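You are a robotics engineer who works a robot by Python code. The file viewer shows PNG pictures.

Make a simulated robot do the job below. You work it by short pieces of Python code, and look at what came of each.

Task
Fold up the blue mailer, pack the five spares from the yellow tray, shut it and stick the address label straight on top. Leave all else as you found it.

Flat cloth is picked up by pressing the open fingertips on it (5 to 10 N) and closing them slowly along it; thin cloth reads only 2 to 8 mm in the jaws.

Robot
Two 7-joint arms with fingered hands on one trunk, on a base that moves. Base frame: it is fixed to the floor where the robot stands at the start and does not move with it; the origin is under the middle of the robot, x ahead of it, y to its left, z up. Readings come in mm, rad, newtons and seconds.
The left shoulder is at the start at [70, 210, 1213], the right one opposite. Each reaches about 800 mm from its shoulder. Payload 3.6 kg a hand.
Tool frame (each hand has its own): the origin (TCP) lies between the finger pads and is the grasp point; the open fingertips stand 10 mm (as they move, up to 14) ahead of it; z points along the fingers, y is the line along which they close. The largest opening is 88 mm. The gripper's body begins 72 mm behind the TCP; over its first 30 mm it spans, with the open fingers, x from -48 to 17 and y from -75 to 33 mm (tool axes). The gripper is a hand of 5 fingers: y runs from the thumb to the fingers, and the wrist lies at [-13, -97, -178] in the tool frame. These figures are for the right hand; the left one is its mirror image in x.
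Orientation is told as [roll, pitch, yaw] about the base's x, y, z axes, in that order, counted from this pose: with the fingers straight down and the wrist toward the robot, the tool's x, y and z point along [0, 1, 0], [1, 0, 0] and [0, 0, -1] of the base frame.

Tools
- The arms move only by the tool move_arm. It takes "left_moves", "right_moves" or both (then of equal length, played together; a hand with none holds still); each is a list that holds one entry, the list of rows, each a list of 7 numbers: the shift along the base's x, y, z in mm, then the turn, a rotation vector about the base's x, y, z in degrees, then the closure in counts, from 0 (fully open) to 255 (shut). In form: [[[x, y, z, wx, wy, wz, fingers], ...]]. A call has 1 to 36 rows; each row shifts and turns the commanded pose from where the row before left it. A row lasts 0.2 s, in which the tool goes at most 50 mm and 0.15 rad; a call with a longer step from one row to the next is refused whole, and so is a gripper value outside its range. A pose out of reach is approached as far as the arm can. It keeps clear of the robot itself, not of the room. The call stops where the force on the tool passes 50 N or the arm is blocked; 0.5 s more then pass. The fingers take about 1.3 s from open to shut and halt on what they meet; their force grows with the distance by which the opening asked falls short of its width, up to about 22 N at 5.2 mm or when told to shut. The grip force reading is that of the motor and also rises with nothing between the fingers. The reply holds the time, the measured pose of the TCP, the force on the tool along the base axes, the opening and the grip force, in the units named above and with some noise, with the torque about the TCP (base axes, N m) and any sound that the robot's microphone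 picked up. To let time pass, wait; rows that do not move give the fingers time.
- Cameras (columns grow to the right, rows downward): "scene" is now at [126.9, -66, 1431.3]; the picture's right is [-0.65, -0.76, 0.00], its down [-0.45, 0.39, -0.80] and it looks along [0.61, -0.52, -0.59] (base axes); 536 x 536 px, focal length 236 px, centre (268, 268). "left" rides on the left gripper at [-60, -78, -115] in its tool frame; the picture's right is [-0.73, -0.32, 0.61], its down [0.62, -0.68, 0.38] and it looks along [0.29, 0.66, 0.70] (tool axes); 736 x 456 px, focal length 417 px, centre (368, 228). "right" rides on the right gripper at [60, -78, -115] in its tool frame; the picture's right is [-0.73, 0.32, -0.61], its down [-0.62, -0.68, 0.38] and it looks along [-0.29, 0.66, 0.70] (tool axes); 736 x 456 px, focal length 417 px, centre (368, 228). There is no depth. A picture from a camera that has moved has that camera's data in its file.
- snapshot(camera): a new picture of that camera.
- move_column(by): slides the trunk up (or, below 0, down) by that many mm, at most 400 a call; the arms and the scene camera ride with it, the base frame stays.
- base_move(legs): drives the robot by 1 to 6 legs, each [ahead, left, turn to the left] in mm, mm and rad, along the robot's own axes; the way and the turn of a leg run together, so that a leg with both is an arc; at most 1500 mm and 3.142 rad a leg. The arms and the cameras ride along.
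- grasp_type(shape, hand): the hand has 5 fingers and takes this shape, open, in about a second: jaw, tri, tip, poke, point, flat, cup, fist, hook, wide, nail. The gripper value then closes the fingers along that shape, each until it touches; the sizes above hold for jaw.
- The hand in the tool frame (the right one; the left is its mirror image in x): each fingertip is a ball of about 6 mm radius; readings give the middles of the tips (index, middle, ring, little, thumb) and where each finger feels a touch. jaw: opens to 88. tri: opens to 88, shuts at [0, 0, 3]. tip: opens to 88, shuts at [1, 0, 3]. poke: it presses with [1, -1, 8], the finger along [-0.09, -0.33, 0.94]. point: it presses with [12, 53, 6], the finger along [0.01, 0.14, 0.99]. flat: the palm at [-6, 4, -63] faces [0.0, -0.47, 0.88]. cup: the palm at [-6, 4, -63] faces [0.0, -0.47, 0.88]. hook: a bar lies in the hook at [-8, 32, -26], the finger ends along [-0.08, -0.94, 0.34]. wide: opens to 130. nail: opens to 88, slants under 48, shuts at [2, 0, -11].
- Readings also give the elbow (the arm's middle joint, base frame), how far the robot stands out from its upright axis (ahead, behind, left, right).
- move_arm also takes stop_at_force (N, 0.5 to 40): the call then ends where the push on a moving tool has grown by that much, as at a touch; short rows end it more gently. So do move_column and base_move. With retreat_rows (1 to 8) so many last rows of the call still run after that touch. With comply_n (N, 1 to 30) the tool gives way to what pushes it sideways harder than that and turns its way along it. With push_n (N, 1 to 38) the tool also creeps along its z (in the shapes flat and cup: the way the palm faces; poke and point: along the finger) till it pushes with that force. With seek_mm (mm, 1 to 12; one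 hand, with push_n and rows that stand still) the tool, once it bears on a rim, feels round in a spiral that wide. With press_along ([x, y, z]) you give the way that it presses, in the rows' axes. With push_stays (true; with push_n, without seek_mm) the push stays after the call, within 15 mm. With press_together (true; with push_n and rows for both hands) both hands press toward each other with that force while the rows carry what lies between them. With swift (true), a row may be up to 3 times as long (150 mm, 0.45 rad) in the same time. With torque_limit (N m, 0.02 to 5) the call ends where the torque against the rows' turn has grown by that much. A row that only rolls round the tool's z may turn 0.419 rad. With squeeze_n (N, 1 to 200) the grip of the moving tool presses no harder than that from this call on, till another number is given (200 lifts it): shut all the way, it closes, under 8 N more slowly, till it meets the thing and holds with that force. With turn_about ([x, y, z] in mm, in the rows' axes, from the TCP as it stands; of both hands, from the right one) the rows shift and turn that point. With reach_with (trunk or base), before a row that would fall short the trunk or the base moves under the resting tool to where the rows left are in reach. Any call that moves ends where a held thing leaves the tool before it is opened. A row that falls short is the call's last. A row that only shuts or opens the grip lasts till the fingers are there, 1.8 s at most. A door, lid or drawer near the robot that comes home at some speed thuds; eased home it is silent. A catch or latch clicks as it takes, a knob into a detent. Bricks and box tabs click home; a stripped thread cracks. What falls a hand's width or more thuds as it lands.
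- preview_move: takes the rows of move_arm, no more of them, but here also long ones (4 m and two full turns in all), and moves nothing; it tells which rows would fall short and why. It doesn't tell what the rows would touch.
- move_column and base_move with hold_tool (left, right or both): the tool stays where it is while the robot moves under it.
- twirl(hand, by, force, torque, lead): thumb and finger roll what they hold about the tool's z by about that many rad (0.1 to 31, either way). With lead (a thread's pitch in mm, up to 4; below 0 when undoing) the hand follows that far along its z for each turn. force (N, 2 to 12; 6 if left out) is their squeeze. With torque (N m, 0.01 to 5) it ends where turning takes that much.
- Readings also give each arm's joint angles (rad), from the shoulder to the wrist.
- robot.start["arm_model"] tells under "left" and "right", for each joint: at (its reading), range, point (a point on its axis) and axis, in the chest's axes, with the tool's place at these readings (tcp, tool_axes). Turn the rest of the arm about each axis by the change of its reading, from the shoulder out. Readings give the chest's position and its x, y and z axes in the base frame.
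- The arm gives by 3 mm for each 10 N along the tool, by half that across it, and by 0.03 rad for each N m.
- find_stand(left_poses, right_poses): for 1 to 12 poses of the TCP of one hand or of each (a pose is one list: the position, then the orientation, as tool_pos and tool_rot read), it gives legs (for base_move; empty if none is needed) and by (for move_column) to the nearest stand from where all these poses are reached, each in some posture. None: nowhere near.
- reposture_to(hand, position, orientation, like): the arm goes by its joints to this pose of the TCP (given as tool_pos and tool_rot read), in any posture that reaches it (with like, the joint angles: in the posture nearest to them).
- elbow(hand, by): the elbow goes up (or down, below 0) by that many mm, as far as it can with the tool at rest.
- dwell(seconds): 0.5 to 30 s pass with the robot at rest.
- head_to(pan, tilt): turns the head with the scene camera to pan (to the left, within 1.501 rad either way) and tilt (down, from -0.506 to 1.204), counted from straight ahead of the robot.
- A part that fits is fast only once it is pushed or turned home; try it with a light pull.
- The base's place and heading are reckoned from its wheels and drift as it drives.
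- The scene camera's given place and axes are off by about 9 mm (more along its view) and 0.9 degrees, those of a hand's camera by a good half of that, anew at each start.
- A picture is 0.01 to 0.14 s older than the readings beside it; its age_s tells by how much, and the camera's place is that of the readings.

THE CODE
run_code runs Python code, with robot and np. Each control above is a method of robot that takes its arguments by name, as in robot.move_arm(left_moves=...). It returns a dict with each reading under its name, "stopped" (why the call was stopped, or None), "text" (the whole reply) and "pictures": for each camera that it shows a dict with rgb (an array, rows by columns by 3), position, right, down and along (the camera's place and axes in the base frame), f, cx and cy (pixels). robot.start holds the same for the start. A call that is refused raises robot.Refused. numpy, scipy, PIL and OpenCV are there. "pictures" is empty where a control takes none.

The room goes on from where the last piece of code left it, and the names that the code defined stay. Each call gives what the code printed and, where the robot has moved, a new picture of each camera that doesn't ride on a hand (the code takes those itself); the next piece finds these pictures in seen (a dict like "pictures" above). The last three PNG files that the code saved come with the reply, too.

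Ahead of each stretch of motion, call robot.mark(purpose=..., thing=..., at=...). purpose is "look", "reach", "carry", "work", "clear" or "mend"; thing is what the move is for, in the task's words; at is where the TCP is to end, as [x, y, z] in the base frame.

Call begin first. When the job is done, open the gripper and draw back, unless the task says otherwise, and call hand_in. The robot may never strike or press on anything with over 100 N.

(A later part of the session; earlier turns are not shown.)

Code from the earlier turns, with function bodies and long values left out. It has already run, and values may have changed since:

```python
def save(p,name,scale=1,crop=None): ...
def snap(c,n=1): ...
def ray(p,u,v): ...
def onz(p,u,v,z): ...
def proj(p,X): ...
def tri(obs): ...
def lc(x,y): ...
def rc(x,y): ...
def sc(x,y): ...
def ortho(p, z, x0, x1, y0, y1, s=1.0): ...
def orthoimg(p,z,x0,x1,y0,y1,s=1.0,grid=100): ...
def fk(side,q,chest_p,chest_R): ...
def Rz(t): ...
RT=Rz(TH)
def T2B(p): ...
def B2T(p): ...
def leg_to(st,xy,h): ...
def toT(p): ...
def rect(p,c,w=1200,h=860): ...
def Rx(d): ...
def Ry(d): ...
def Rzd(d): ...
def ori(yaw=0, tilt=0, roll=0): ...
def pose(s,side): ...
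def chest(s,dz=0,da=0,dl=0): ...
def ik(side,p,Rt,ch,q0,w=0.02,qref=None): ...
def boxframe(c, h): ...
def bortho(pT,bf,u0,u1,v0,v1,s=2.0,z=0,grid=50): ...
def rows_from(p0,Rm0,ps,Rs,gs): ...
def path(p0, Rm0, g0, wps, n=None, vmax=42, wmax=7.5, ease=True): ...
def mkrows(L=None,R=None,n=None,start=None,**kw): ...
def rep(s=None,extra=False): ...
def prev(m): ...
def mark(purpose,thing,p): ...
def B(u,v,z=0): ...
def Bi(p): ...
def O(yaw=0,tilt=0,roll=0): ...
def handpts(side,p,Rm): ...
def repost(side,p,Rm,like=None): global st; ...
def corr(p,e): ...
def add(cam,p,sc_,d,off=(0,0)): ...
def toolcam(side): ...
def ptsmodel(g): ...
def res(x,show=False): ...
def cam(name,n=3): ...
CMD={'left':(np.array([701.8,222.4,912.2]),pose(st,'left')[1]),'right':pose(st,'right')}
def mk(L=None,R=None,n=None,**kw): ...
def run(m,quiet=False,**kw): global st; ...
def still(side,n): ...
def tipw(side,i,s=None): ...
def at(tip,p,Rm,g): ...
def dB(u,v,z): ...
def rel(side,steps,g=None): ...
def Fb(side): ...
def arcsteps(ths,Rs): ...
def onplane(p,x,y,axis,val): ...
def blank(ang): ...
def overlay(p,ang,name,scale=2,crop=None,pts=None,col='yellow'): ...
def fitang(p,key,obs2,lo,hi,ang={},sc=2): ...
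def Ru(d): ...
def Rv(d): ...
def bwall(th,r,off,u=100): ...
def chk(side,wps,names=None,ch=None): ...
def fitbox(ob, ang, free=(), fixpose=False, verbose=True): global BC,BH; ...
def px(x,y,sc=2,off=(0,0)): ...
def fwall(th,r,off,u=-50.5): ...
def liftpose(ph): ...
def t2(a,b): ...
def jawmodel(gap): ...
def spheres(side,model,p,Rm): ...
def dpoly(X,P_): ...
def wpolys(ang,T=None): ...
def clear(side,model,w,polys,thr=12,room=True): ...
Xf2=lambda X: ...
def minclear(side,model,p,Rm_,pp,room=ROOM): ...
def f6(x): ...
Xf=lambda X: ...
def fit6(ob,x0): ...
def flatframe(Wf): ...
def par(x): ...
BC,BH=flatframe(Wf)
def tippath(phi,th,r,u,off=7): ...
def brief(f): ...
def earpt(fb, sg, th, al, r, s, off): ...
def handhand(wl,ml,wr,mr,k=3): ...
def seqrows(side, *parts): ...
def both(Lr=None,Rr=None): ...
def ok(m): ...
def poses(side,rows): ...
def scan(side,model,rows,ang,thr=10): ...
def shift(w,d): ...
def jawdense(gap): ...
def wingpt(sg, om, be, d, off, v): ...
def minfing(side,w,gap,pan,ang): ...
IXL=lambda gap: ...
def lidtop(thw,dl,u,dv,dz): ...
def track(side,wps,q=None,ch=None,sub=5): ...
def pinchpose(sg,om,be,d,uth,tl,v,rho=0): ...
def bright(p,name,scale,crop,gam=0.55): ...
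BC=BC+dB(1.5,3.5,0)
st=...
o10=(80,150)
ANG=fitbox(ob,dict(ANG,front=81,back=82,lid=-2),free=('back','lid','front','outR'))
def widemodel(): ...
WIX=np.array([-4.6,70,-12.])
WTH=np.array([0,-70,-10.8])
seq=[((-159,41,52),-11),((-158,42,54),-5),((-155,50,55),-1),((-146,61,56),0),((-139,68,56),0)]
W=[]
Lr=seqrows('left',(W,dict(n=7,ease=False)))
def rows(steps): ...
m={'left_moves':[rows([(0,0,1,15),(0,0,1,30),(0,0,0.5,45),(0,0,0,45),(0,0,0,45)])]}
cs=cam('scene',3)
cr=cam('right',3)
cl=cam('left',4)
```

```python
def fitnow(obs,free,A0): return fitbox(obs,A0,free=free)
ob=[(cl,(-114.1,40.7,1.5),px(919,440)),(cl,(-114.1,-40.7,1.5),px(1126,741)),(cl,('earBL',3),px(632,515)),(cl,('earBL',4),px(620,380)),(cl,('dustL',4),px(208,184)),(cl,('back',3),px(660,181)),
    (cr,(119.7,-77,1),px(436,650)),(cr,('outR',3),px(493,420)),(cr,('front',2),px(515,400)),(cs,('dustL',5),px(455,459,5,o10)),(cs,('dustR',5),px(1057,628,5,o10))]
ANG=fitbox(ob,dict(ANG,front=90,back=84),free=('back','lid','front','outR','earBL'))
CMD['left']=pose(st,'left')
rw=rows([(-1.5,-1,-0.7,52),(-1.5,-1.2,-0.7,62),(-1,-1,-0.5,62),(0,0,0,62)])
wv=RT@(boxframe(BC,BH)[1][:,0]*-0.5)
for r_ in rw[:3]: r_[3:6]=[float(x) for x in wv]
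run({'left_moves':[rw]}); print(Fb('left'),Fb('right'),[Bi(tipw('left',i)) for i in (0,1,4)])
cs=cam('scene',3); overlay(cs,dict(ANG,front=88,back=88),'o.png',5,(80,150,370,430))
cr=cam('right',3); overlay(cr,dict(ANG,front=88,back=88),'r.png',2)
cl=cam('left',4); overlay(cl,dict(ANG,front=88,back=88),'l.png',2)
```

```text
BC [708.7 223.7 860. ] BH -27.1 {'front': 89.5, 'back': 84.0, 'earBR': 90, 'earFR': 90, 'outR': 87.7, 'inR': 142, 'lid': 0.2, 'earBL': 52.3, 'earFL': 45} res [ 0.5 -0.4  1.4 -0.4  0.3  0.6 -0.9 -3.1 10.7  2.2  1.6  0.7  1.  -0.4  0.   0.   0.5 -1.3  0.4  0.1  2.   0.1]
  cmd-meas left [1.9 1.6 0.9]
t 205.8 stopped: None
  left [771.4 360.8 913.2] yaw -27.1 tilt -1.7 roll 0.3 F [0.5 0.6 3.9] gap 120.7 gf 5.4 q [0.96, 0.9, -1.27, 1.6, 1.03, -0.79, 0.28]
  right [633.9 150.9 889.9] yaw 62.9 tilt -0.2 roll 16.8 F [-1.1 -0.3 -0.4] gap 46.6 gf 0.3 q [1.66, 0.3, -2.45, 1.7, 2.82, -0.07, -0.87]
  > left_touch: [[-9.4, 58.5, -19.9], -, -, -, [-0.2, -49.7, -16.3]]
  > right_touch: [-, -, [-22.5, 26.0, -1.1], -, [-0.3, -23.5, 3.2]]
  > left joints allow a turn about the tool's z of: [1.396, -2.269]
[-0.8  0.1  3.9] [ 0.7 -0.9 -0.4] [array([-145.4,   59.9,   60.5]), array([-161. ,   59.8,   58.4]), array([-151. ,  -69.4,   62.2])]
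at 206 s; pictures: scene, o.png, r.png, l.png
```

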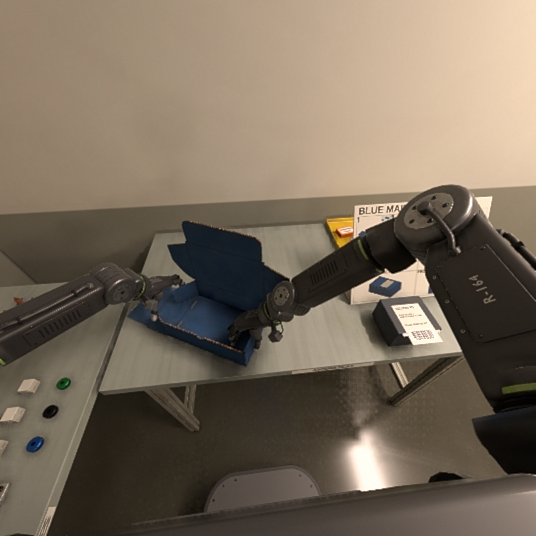

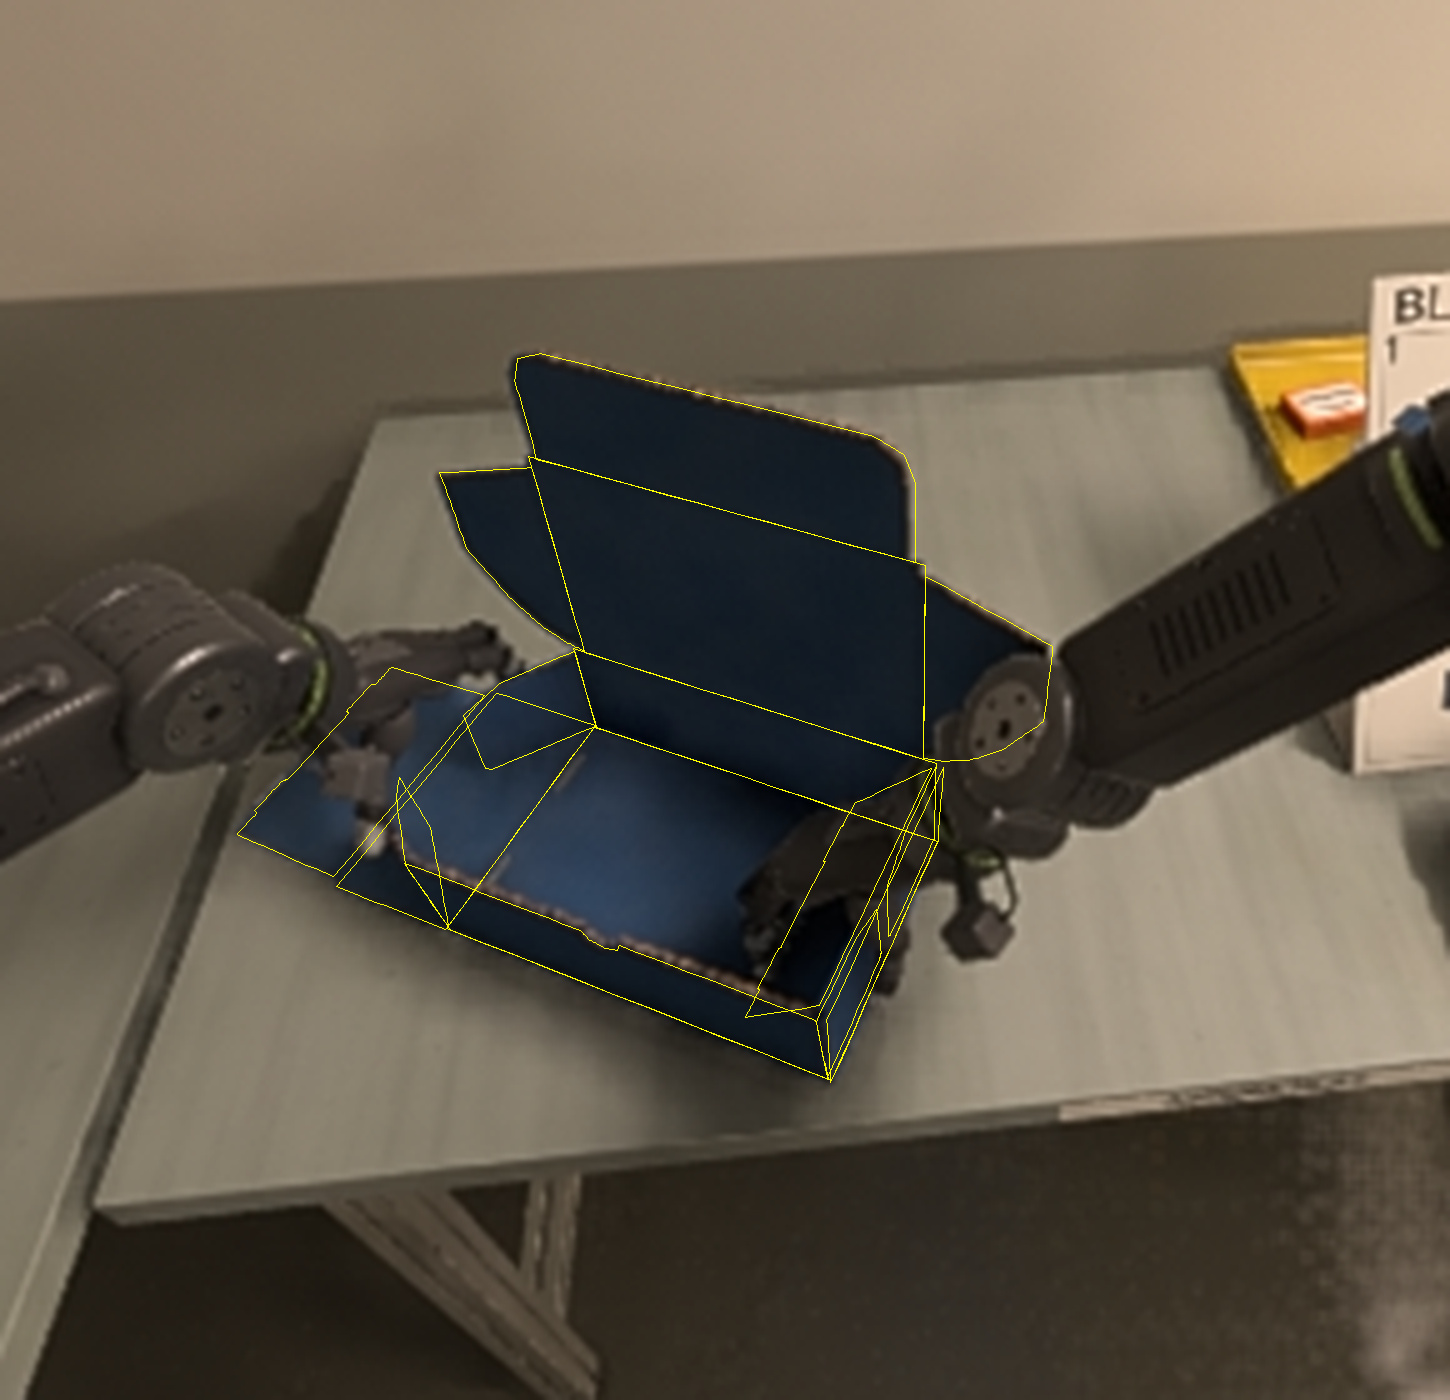

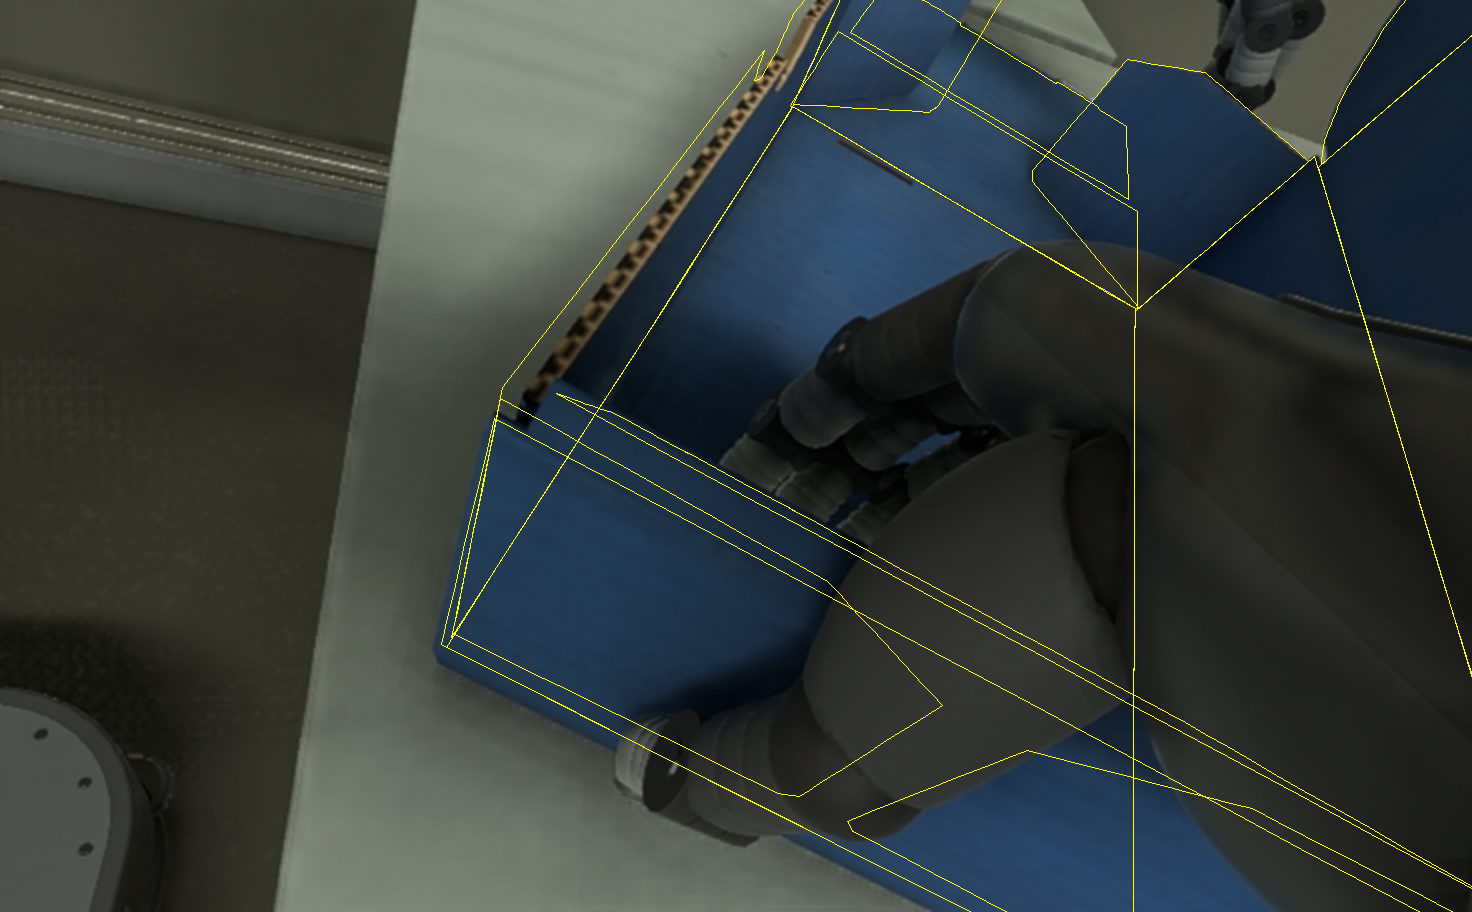

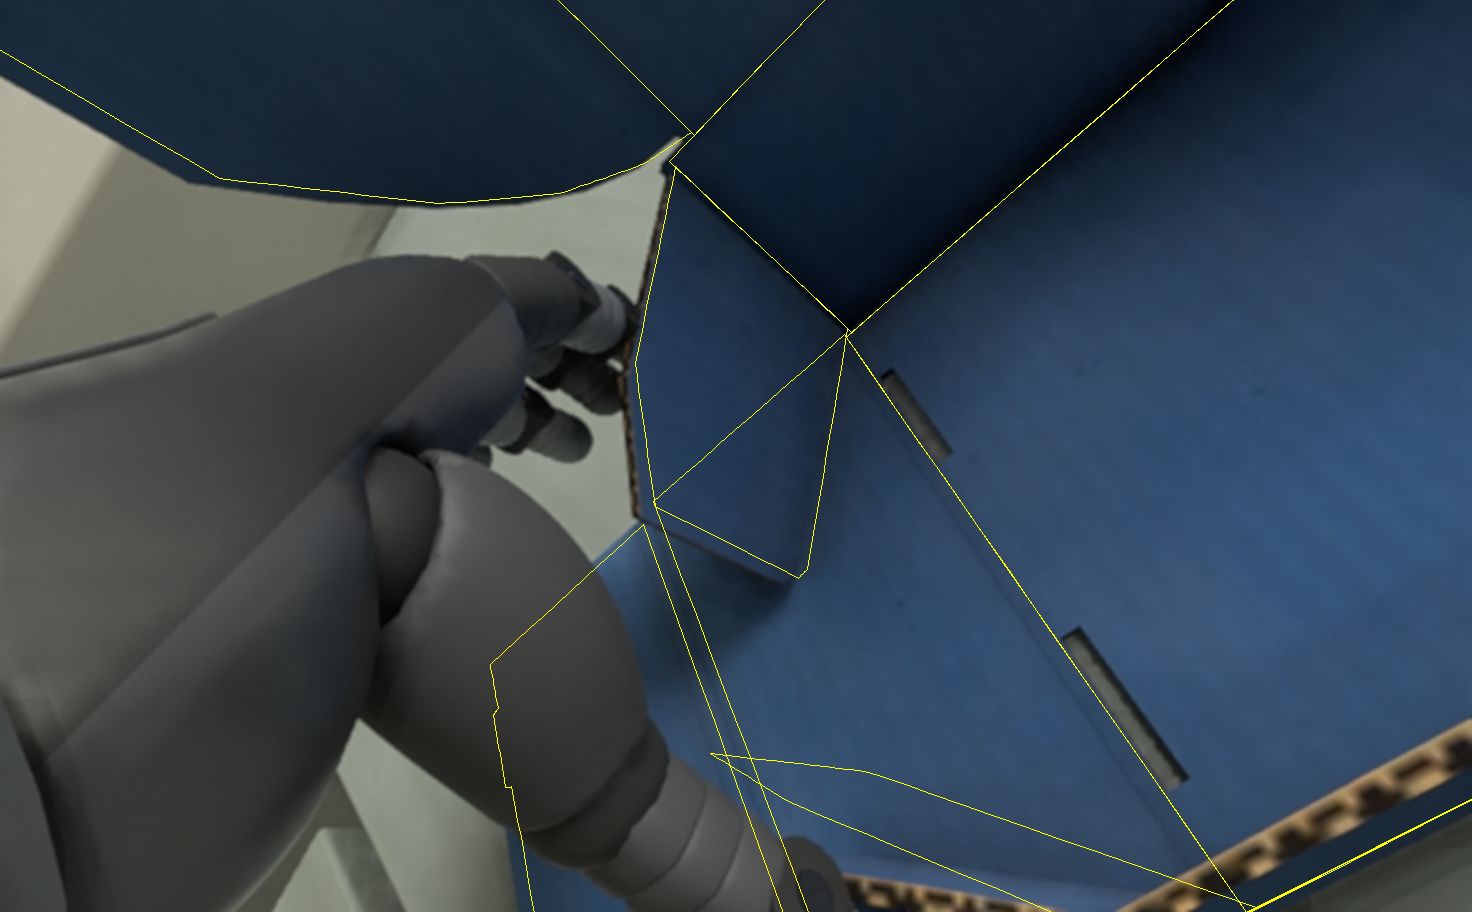

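```python
ANG.update(front=90,back=89)
print([Bi(tipw('right',i)) for i in range(5)],st['right_fingertips'])
CMD['right']=pose(st,'right')
mark('work','right inner wall of the blue mailer',B(116,-35,27))
run({'right_moves':[rows([(2,0,-0.5,135),(2.5,0,-1,150),(2.5,0,-1,165),(0,0,0,165)])]},squeeze_n=22)
print(Fb('right'),Fb('left'),[Bi(tipw('right',i)) for i in range(5)])
cr=cam('right',3); overlay(cr,ANG,'r.png',2)
```

```text
[array([ 69.7, -38.7,  28. ]), array([ 66.3, -26.1,  24.3]), array([ 68.4, -11. ,  22.9]), array([69. ,  2.7, 28.7]), array([126.9, -33.9,  27.1])] [[4.7, 29.3, 3.3], [-8.5, 32.7, 3.1], [-23.3, 30.6, 0.1], [-34.8, 30.0, -9.4], [-0.2, -27.9, 3.0]]
  cmd-meas right [ 2.6  0.5 -0.6]
t 208.1 stopped: None
  left [771.8 362.2 914. ] yaw -27.1 tilt -1.8 roll 0.2 F [0.4 0.7 1.5] gap 106.0 gf 4.7 q [0.96, 0.9, -1.27, 1.6, 1.02, -0.79, 0.28]
  right [628.1 144.1 888. ] yaw 62.8 tilt -0.3 roll 16.8 F [ 0.3 -0.4  0.6] gap 23.1 gf 0.5 q [1.66, 0.31, -2.45, 1.72, 2.8, -0.06, -0.87]
  > left_touch: [[-11.7, 52.3, -18.2], -, -, -, [-3.2, -47.2, -16.7]]
  > right_touch: [[4.8, 13.5, 5.0], -, -, -, [0.5, -9.1, 3.2]]
  > right joints allow a turn about the tool's z of: [0.175, -1.571]
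[0.2 0.4 0.6] [-0.8 -0.   1.5] [array([ 88. , -40.7,  25.9]), array([ 86.6, -27.4,  22.6]), array([ 84.1, -13.7,  20.8]), array([81.2,  0.9, 27.5]), array([122.3, -36.3,  25. ])]
at 208 s; pictures: scene, r.png
```

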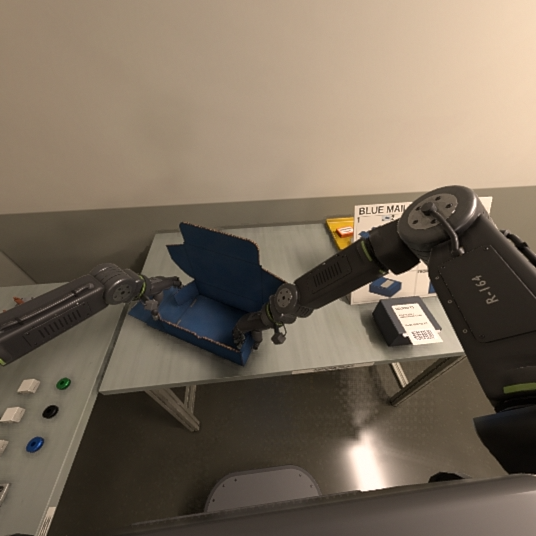

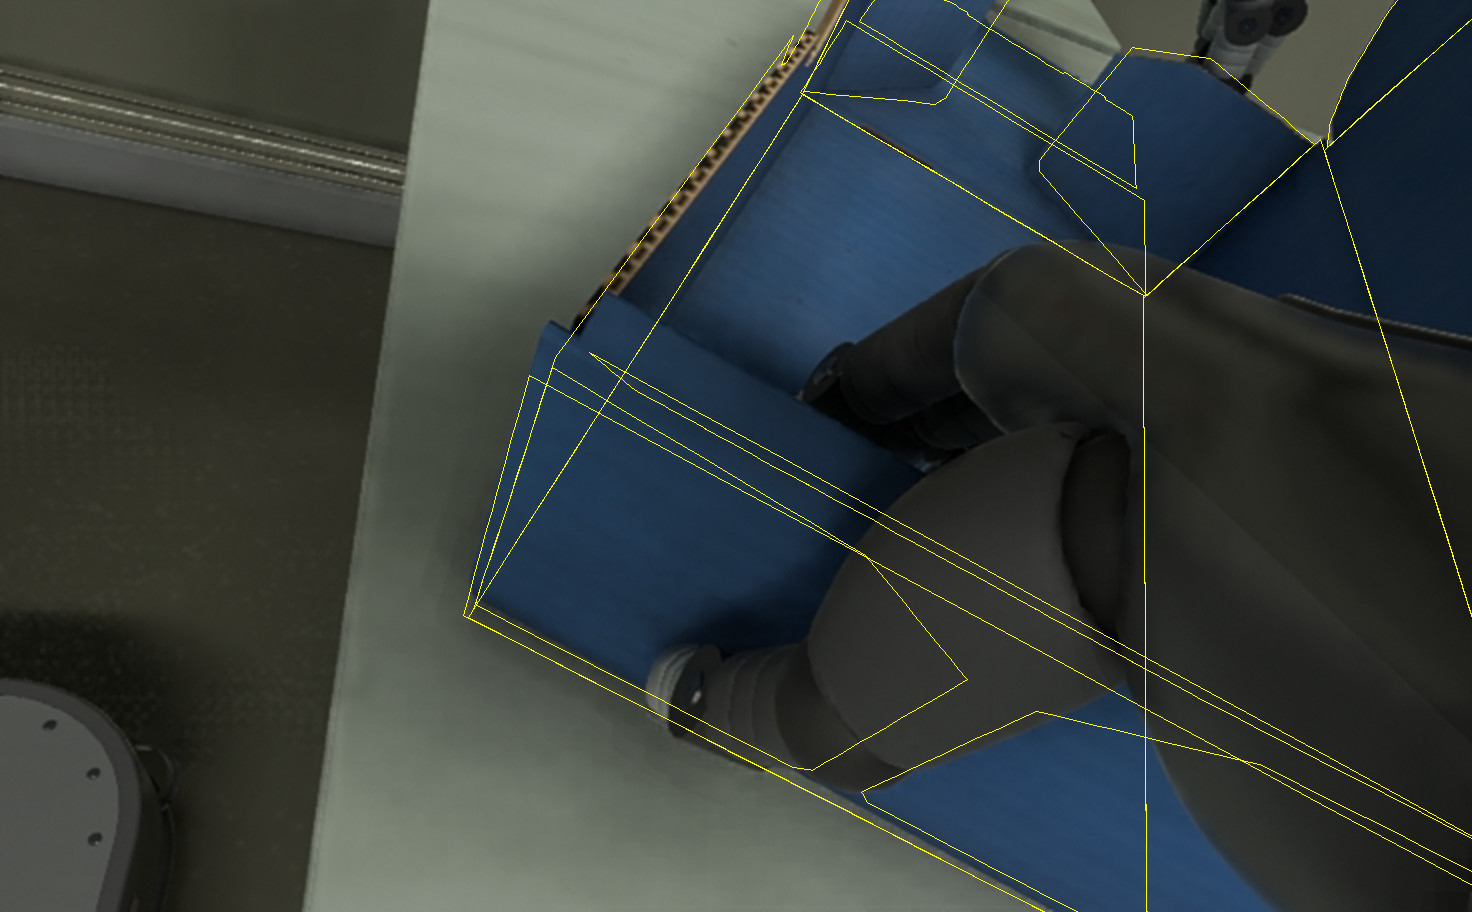

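```python
import inspect, time
ps=cam('scene',4); pl=cam('left',3); pr=cam('right',3)
overlay(ps,ANG,'a.png',5,(110,150,400,430))
bright(pl,'b.png',2,(0,0,736,456),0.7); bright(pr,'c.png',2,(0,0,736,456),0.7)
rep()
for s_ in ['left','right']:
    print(s_,[np.round(Bi(tipw(s_,i)),1).tolist() for i in range(5)])
print(st['text'])
```

```text
t 208.1 stopped: None
  left [771.8 362.2 914. ] yaw -27.1 tilt -1.8 roll 0.2 F [0.4 0.7 1.5] gap 106.0 gf 4.7 q [0.96, 0.9, -1.27, 1.6, 1.02, -0.79, 0.28]
  right [628.1 144.1 888. ] yaw 62.8 tilt -0.3 roll 16.8 F [ 0.3 -0.4  0.6] gap 23.1 gf 0.5 q [1.66, 0.31, -2.45, 1.72, 2.8, -0.06, -0.87]
  > left_touch: [[-11.7, 52.3, -18.2], -, -, -, [-3.2, -47.2, -16.7]]
  > right_touch: [[4.8, 13.5, 5.0], -, -, -, [0.5, -9.1, 3.2]]
  > right joints allow a turn about the tool's z of: [0.175, -1.571]
left [[-146.7, 51.7, 53.6], [-161.7, 51.3, 55.7], [-175.0, 47.6, 55.3], [-187.7, 46.6, 72.3], [-153.5, -61.9, 58.0]]
right [[88.0, -40.7, 25.9], [86.6, -27.4, 22.6], [84.1, -13.7, 20.8], [81.2, 0.9, 27.5], [122.3, -36.3, 25.0]]
time_s: 208.1
left_tool_pos: [852.1, 27.4, 914.0]
left_tool_rot: [0.003, 0.032, -0.879]
left_contact_force: [0.6, 0.5, 1.5]
left_wrist_torque: [0.01, 0.05, 0.04]
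left_finger_gap: 106.0
left_grasp_force: 4.7
left_shape: wide
left_fingertips: [[-5.4, 58.7, -1.5], [9.6, 58.3, -3.5], [22.9, 54.6, -3.0], [35.7, 53.1, -19.9], [1.6, -55.0, -2.2]]
left_touch: [[-11.7, 52.3, -18.2], -, -, -, [-3.2, -47.2, -16.7]]
left_joint angles: [0.962, 0.902, -1.274, 1.602, 1.025, -0.794, 0.284]
left_elbow: [644.1, 345.6, 1157.8]
right_tool_pos: [633.9, -116.1, 888.0]
right_tool_rot: [0.294, 0.005, 0.689]
right_contact_force: [0.1, -0.5, 0.6]
right_wrist_torque: [0.0, 0.01, 0.0]
right_finger_gap: 23.1
right_grasp_force: 0.5
right_shape: jaw
right_fingertips: [[4.5, 19.6, 3.5], [-9.1, 21.1, 2.8], [-22.8, 23.6, 0.5], [-34.8, 26.5, -10.2], [0.0, -14.7, 3.2]]
right_touch: [[4.8, 13.5, 5.0], -, -, -, [0.5, -9.1, 3.2]]
right_joint angles: [1.662, 0.314, -2.454, 1.719, 2.805, -0.056, -0.871]
right_elbow: [466.1, -366.7, 1274.9]
right joints allow a turn about the tool's z of: [0.175, -1.571]
trunk travel left (down, up): [-808.0, 132.0]
robot x, y, heading: [240.6, 44.6, -0.411]
stands out: [639.0, 267.0, 507.0, 359.0]
chest position: [245.7, 44.1, 1272.2]
chest axes: [[0.918, -0.3965, -0.0029], [0.3965, 0.918, -0.0009], [0.003, -0.0003, 1.0]]
head pan, tilt: [-0.101, 0.799]
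at 208 s; pictures: a.png, b.png, c.png
```

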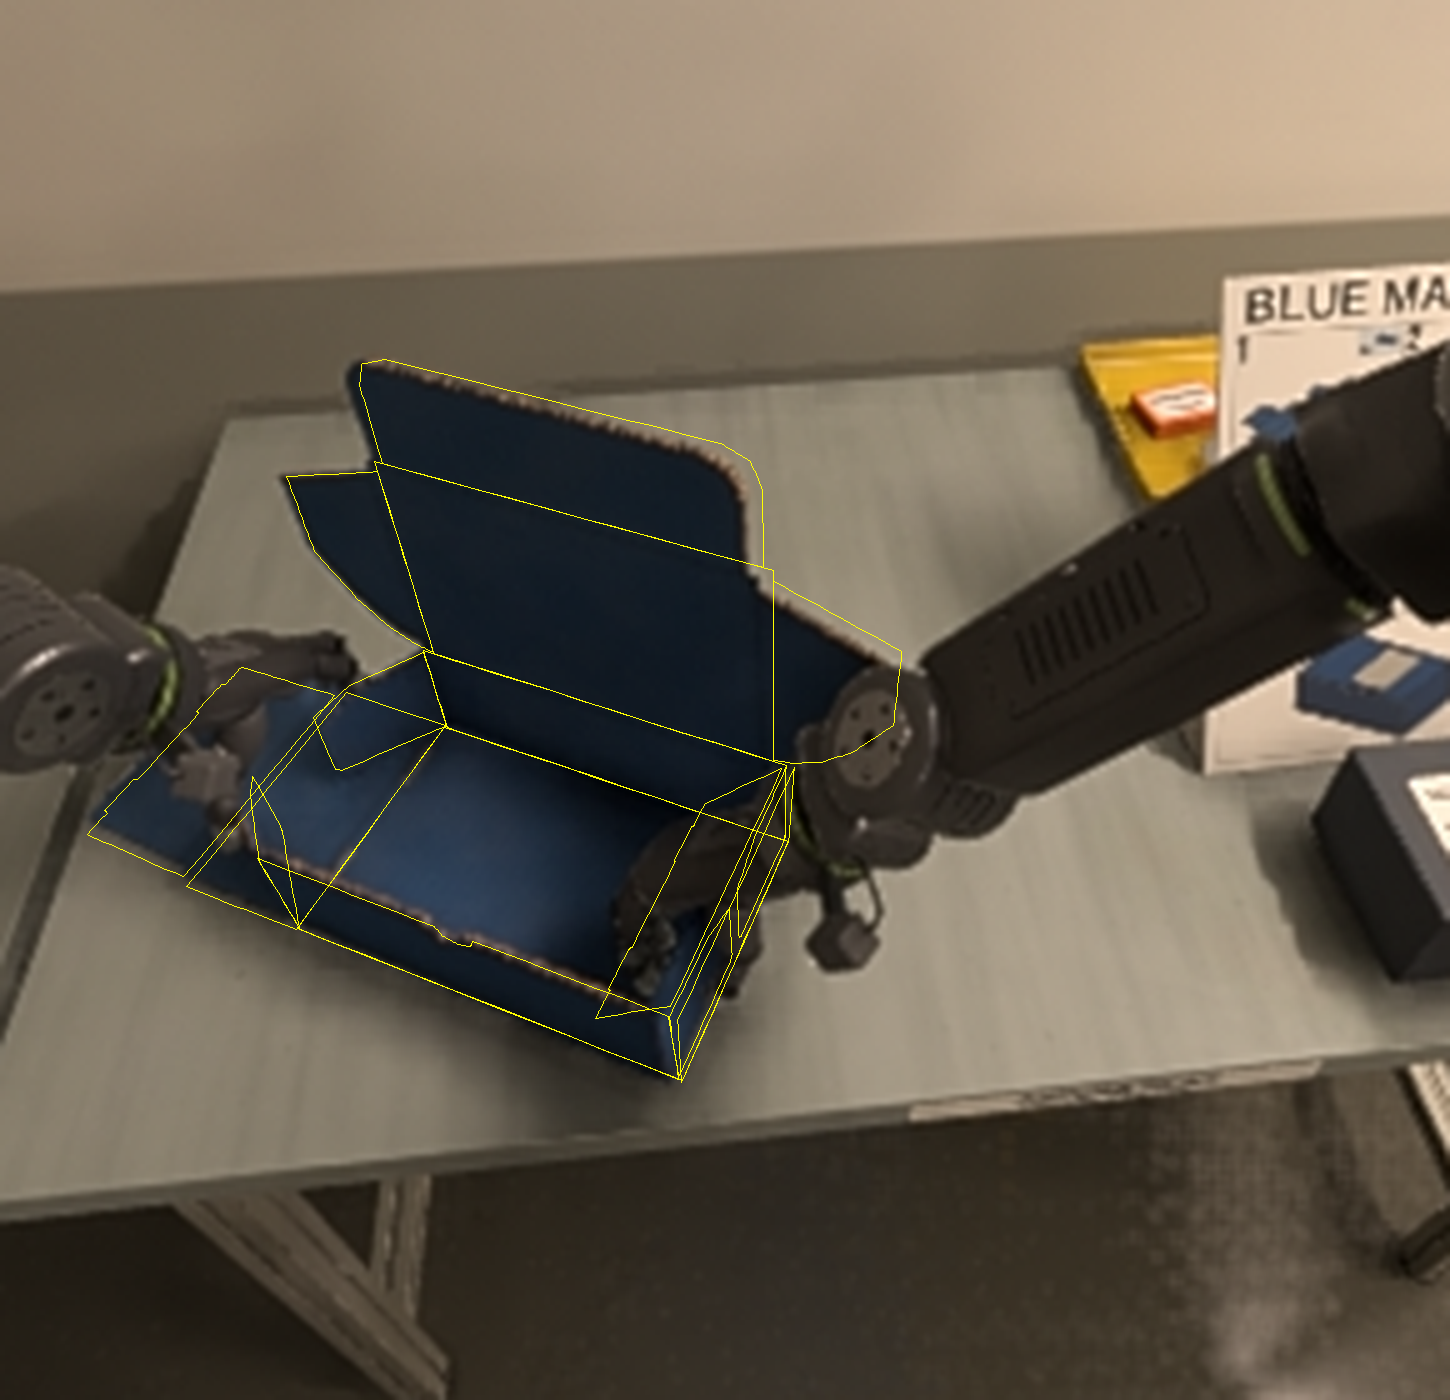

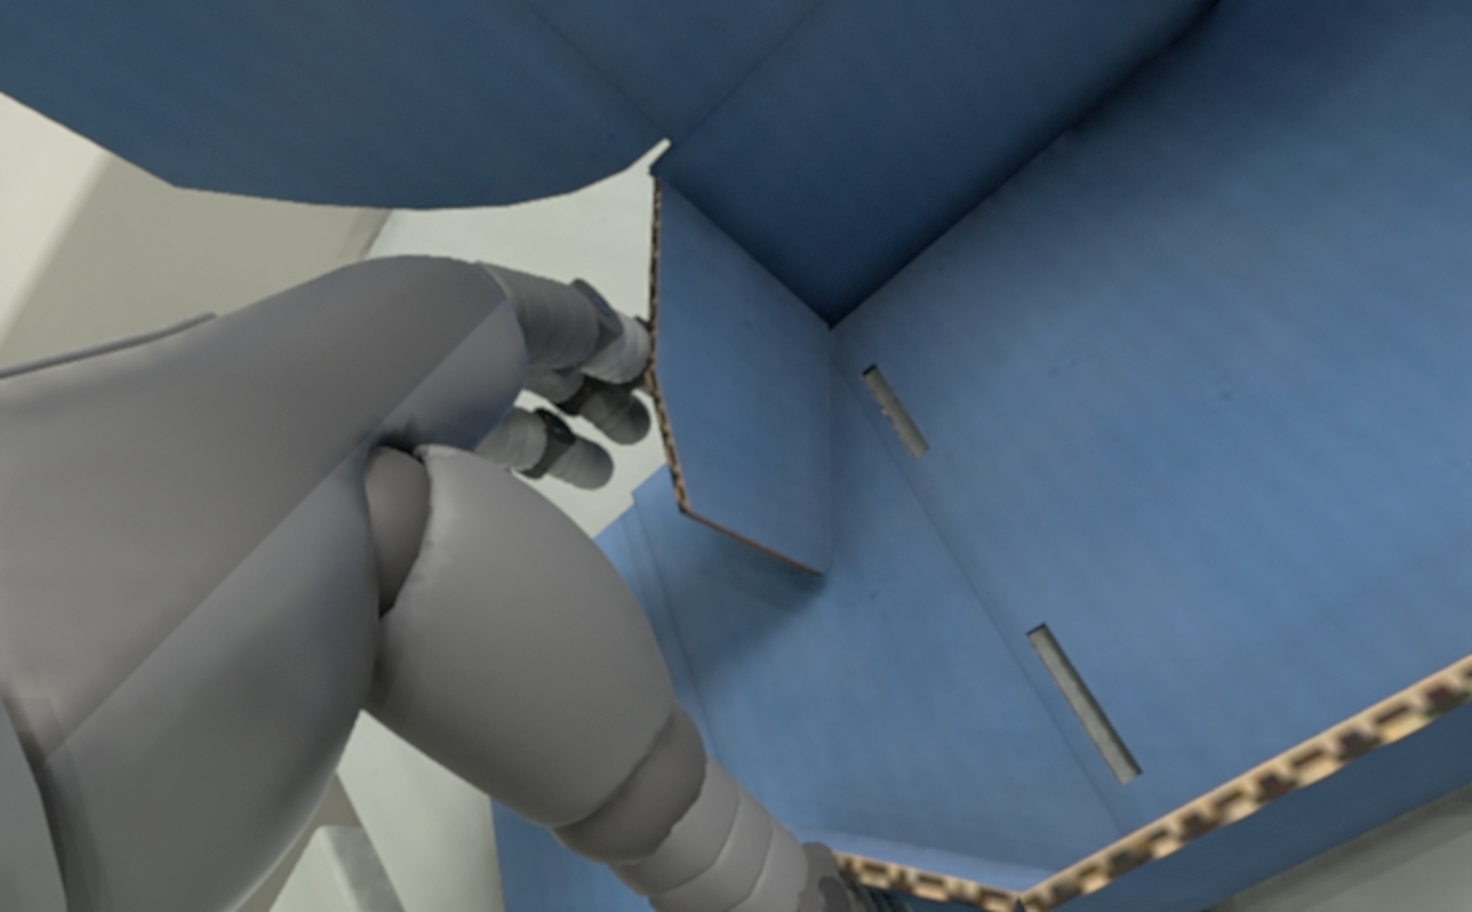

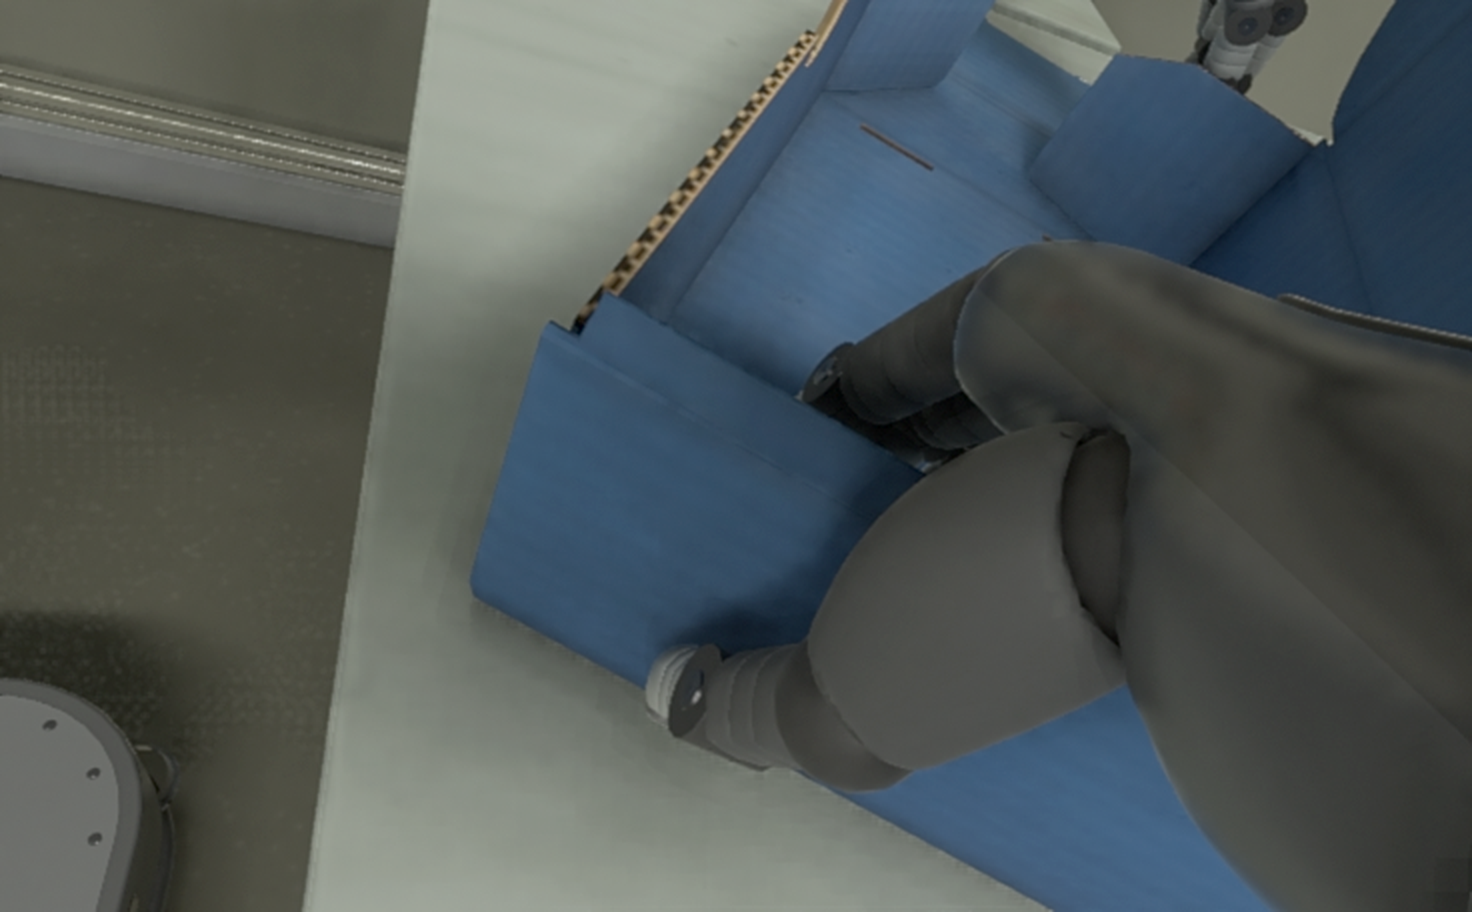

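```python
ob=[(pl,(-116.5,75,2),px(831,325)),(pl,(-114.1,54,2),px(869,368)),(pl,(-114.1,27.5,2),px(921,453)),(pl,(-114.1,-27.5,2),px(1036,628)),(pl,(-114.1,-54,2),px(1131,778)),
    (pr,(120,-77,0),px(473,594)),(pr,(-116.5,-75,2),px(824,92)),(pr,(-114.1,-54,2),px(862,126)),(pr,(-114.1,-27.5,2),px(932,168)),
    (pr,('outR',3),px(546,324)),(pr,('inR',11),px(607,292))]
bl=blank(ANG); print(bl['outR'], bl['inR'])
old=(BC.copy(),BH)
A=dict(ANG); A['inR']=160
A=fitbox(ob[:-1],A,free=('outR',))
overlay(pr,A,'c.png',2); overlay(pl,A,'b.png',2)
print(old)
for s_ in ['left','right']:
    print(s_,[np.round(Bi(tipw(s_,i)),1).tolist() for i in range(5)])
```

```text
[[119.  -77.    1. ]
 [119.   77.    1. ]
 [122.1  77.   76.9]
 [122.1 -77.   76.9]] [[116.5 -72.5  79.1]
 [116.5  72.5  79.1]
 [ 68.9  70.2  23.1]
 [ 68.9  54.   23.1]
 [ 67.3  53.   21.2]
 [ 67.3  29.   21.2]
 [ 68.9  28.   23.1]
 [ 68.9 -28.   23.1]
 [ 67.3 -29.   21.2]
 [ 67.3 -53.   21.2]
 [ 68.9 -54.   23.1]
 [ 68.9 -70.2  23.1]]
BC [711.8 227.  860. ] BH -28.7 {'front': 90, 'back': 89, 'earBR': 90, 'earFR': 90, 'outR': 89.0, 'inR': 160, 'lid': 0.2, 'earBL': 52.3, 'earFL': 45} res [ 0.5  0.5  1.   1.  -1.6 -5.6  4.5  4.5 -1.9 -7.5 -2.  -2.1 -2.4  1.6  1.8  0.6 -3.1 -2.1  0.8  0.6]
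(array([708.7, 223.7, 860. ]), -27.14400526739429)
left [[-143.6, 46.6, 53.6], [-158.6, 45.8, 55.7], [-171.8, 41.7, 55.3], [-184.5, 40.4, 72.3], [-147.4, -67.2, 58.0]]
right [[93.5, -39.5, 25.9], [91.6, -26.3, 22.6], [88.8, -12.6, 20.8], [85.5, 1.9, 27.5], [127.6, -34.2, 25.0]]
at 208 s; pictures: c.png, b.png
```

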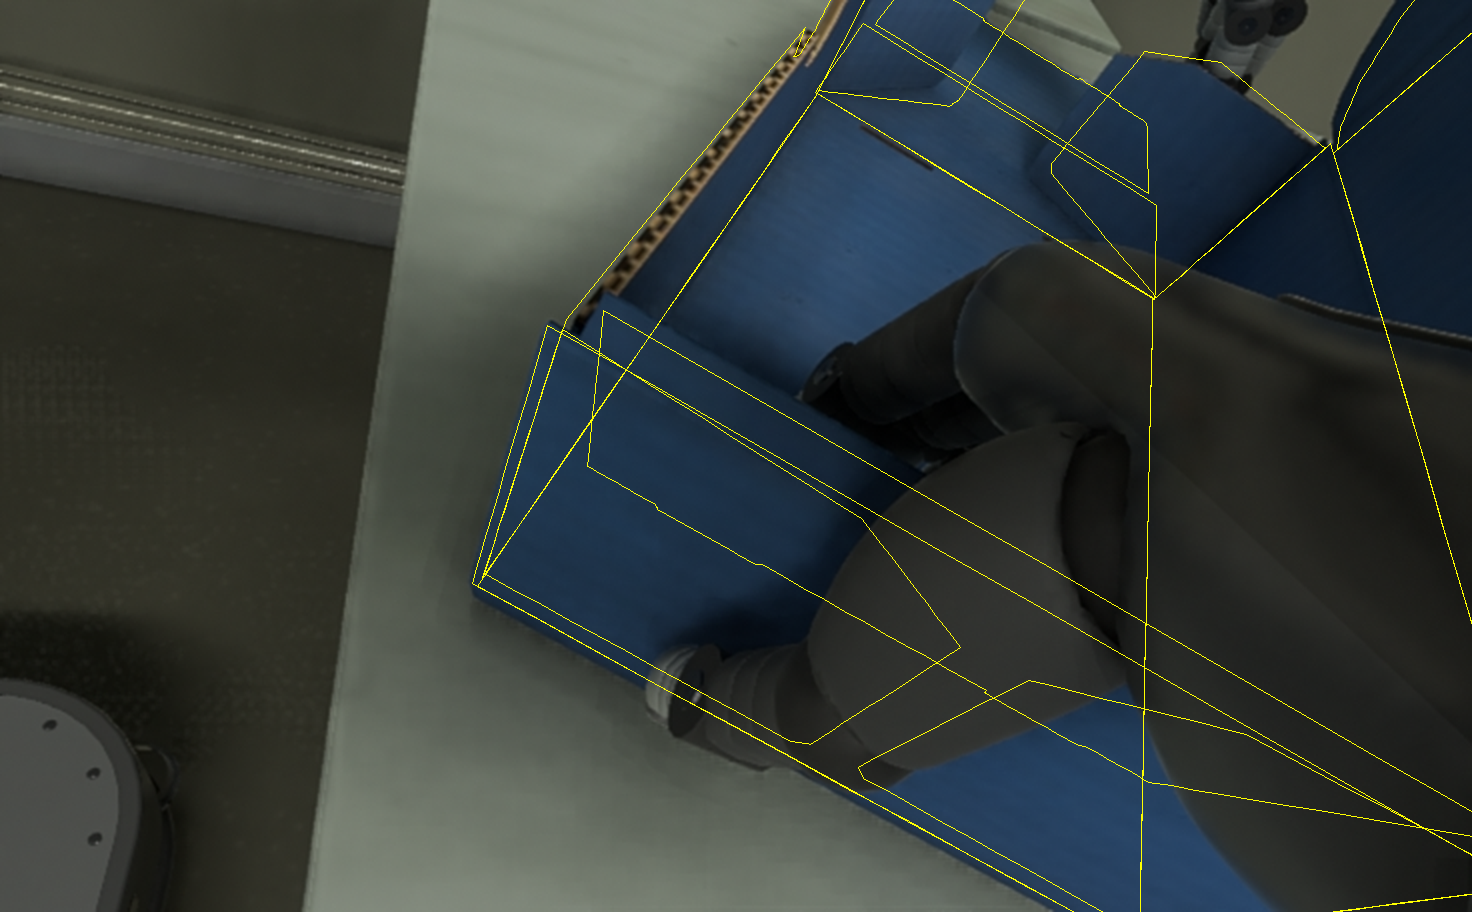

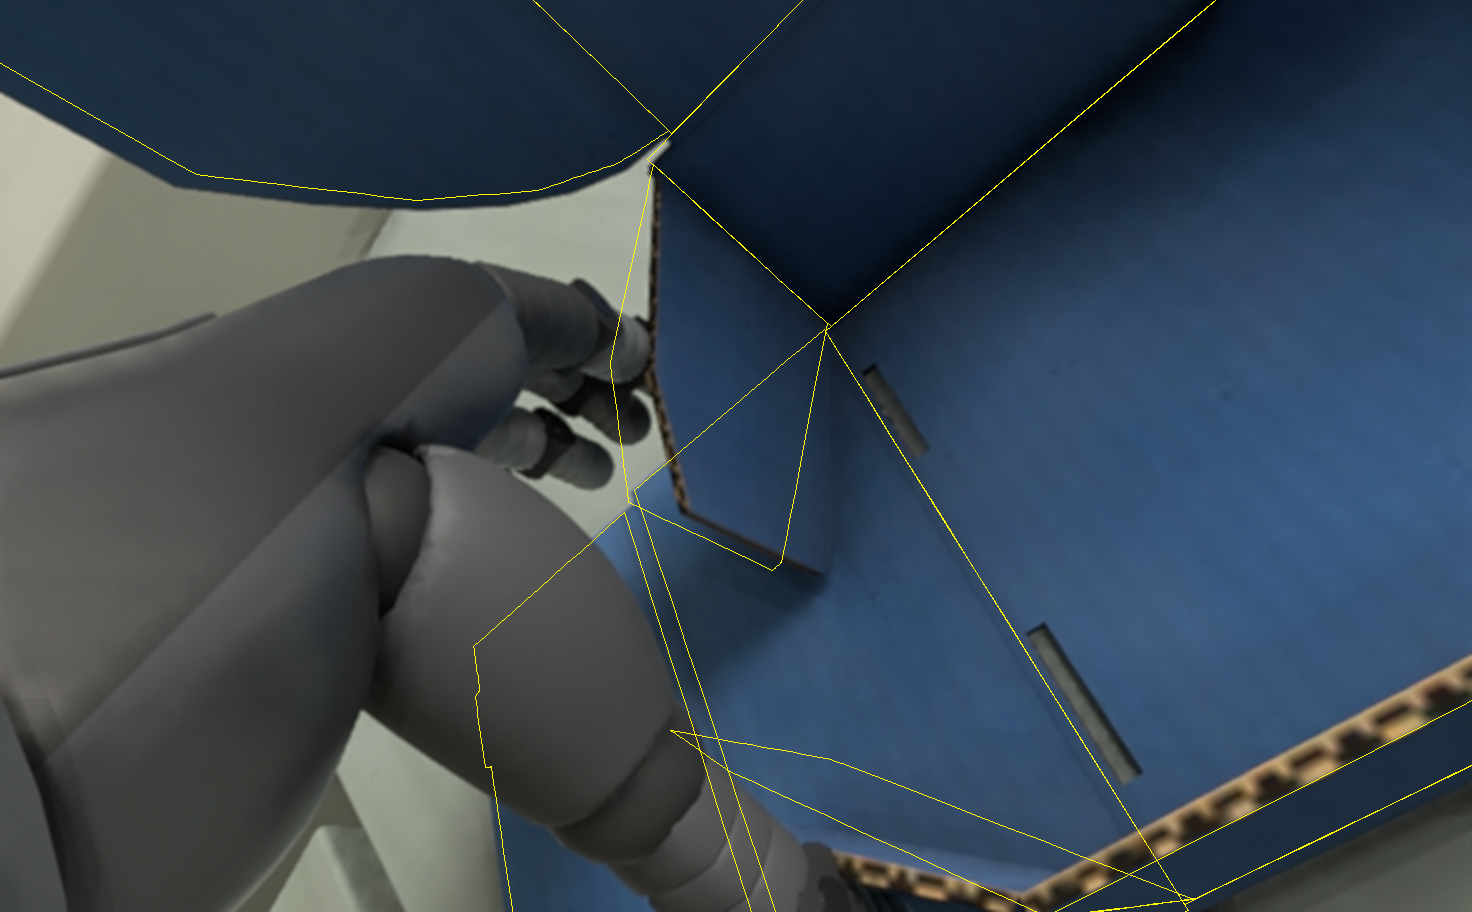

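```python
ANG=A
CMD['right']=(pose(st,'right')[0],CMD['right'][1]); CMD['left']=(pose(st,'left')[0],CMD['left'][1])
mark('work','right inner wall of the blue mailer',CMD['right'][0]+dB(5.5,0,0))
rr=rows([(1.3,0,0,180),(1.3,0,0,195),(1.3,0,0,210),(1.2,0,0,225),(0.4,0,0,240),(0,0,0,255),(0,0,0,255),(0,0,0,255)])
m=both(None,rr)
if ok(m):
    run(m,squeeze_n=22)
    print([np.round(Bi(tipw('right',i)),1).tolist() for i in range(5)],Fb('right'))
    pr=cam('right',3); bright(pr,'c.png',2,(0,0,736,456),0.7)
    ps=cam('scene',4); bright(ps,'a.png',5,(110,150,400,430),0.7)
```

```text
8 rows: every row is in reach
  cmd-meas right [ 0.8 -0.3  0.7]
t 210.6 stopped: None
  left [772.3 362.  912.6] yaw -27.1 tilt -1.8 roll 0.2 F [1.5 1.3 0.7] gap 96.7 gf 0.5 q [0.96, 0.9, -1.27, 1.6, 1.03, -0.79, 0.28]
  right [624.7 139.6 887.3] yaw 63.1 tilt -0.4 roll 17.0 F [-0.2 -0.4 -0.5] gap 12.4 gf 22.2 q [1.66, 0.34, -2.45, 1.74, 2.57, -0.06, -0.65]
  > left_mean force: [1.87, 0.84, 0.39]
  > left_touch: [[-11.7, 47.9, -17.6], -, -, -, [-5.4, -43.1, -21.4]]
  > right_mean force: [-1.29, -0.34, -0.57]
  > right_touch: [[6.7, 9.0, 2.8], [-8.1, 7.5, 0.3], [-22.5, 5.2, -1.3], -, [1.1, -1.6, 0.3]]
  > right joints allow a turn about the tool's z of: [0.175, -1.571]
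[[107.7, -40.9, 25.3], [107.6, -26.7, 23.8], [107.4, -13.8, 21.8], [106.6, 2.3, 25.7], [123.4, -35.3, 28.0]] [ 0.4  0.1 -0.5]
at 211 s; pictures: scene, c.png, a.png
```

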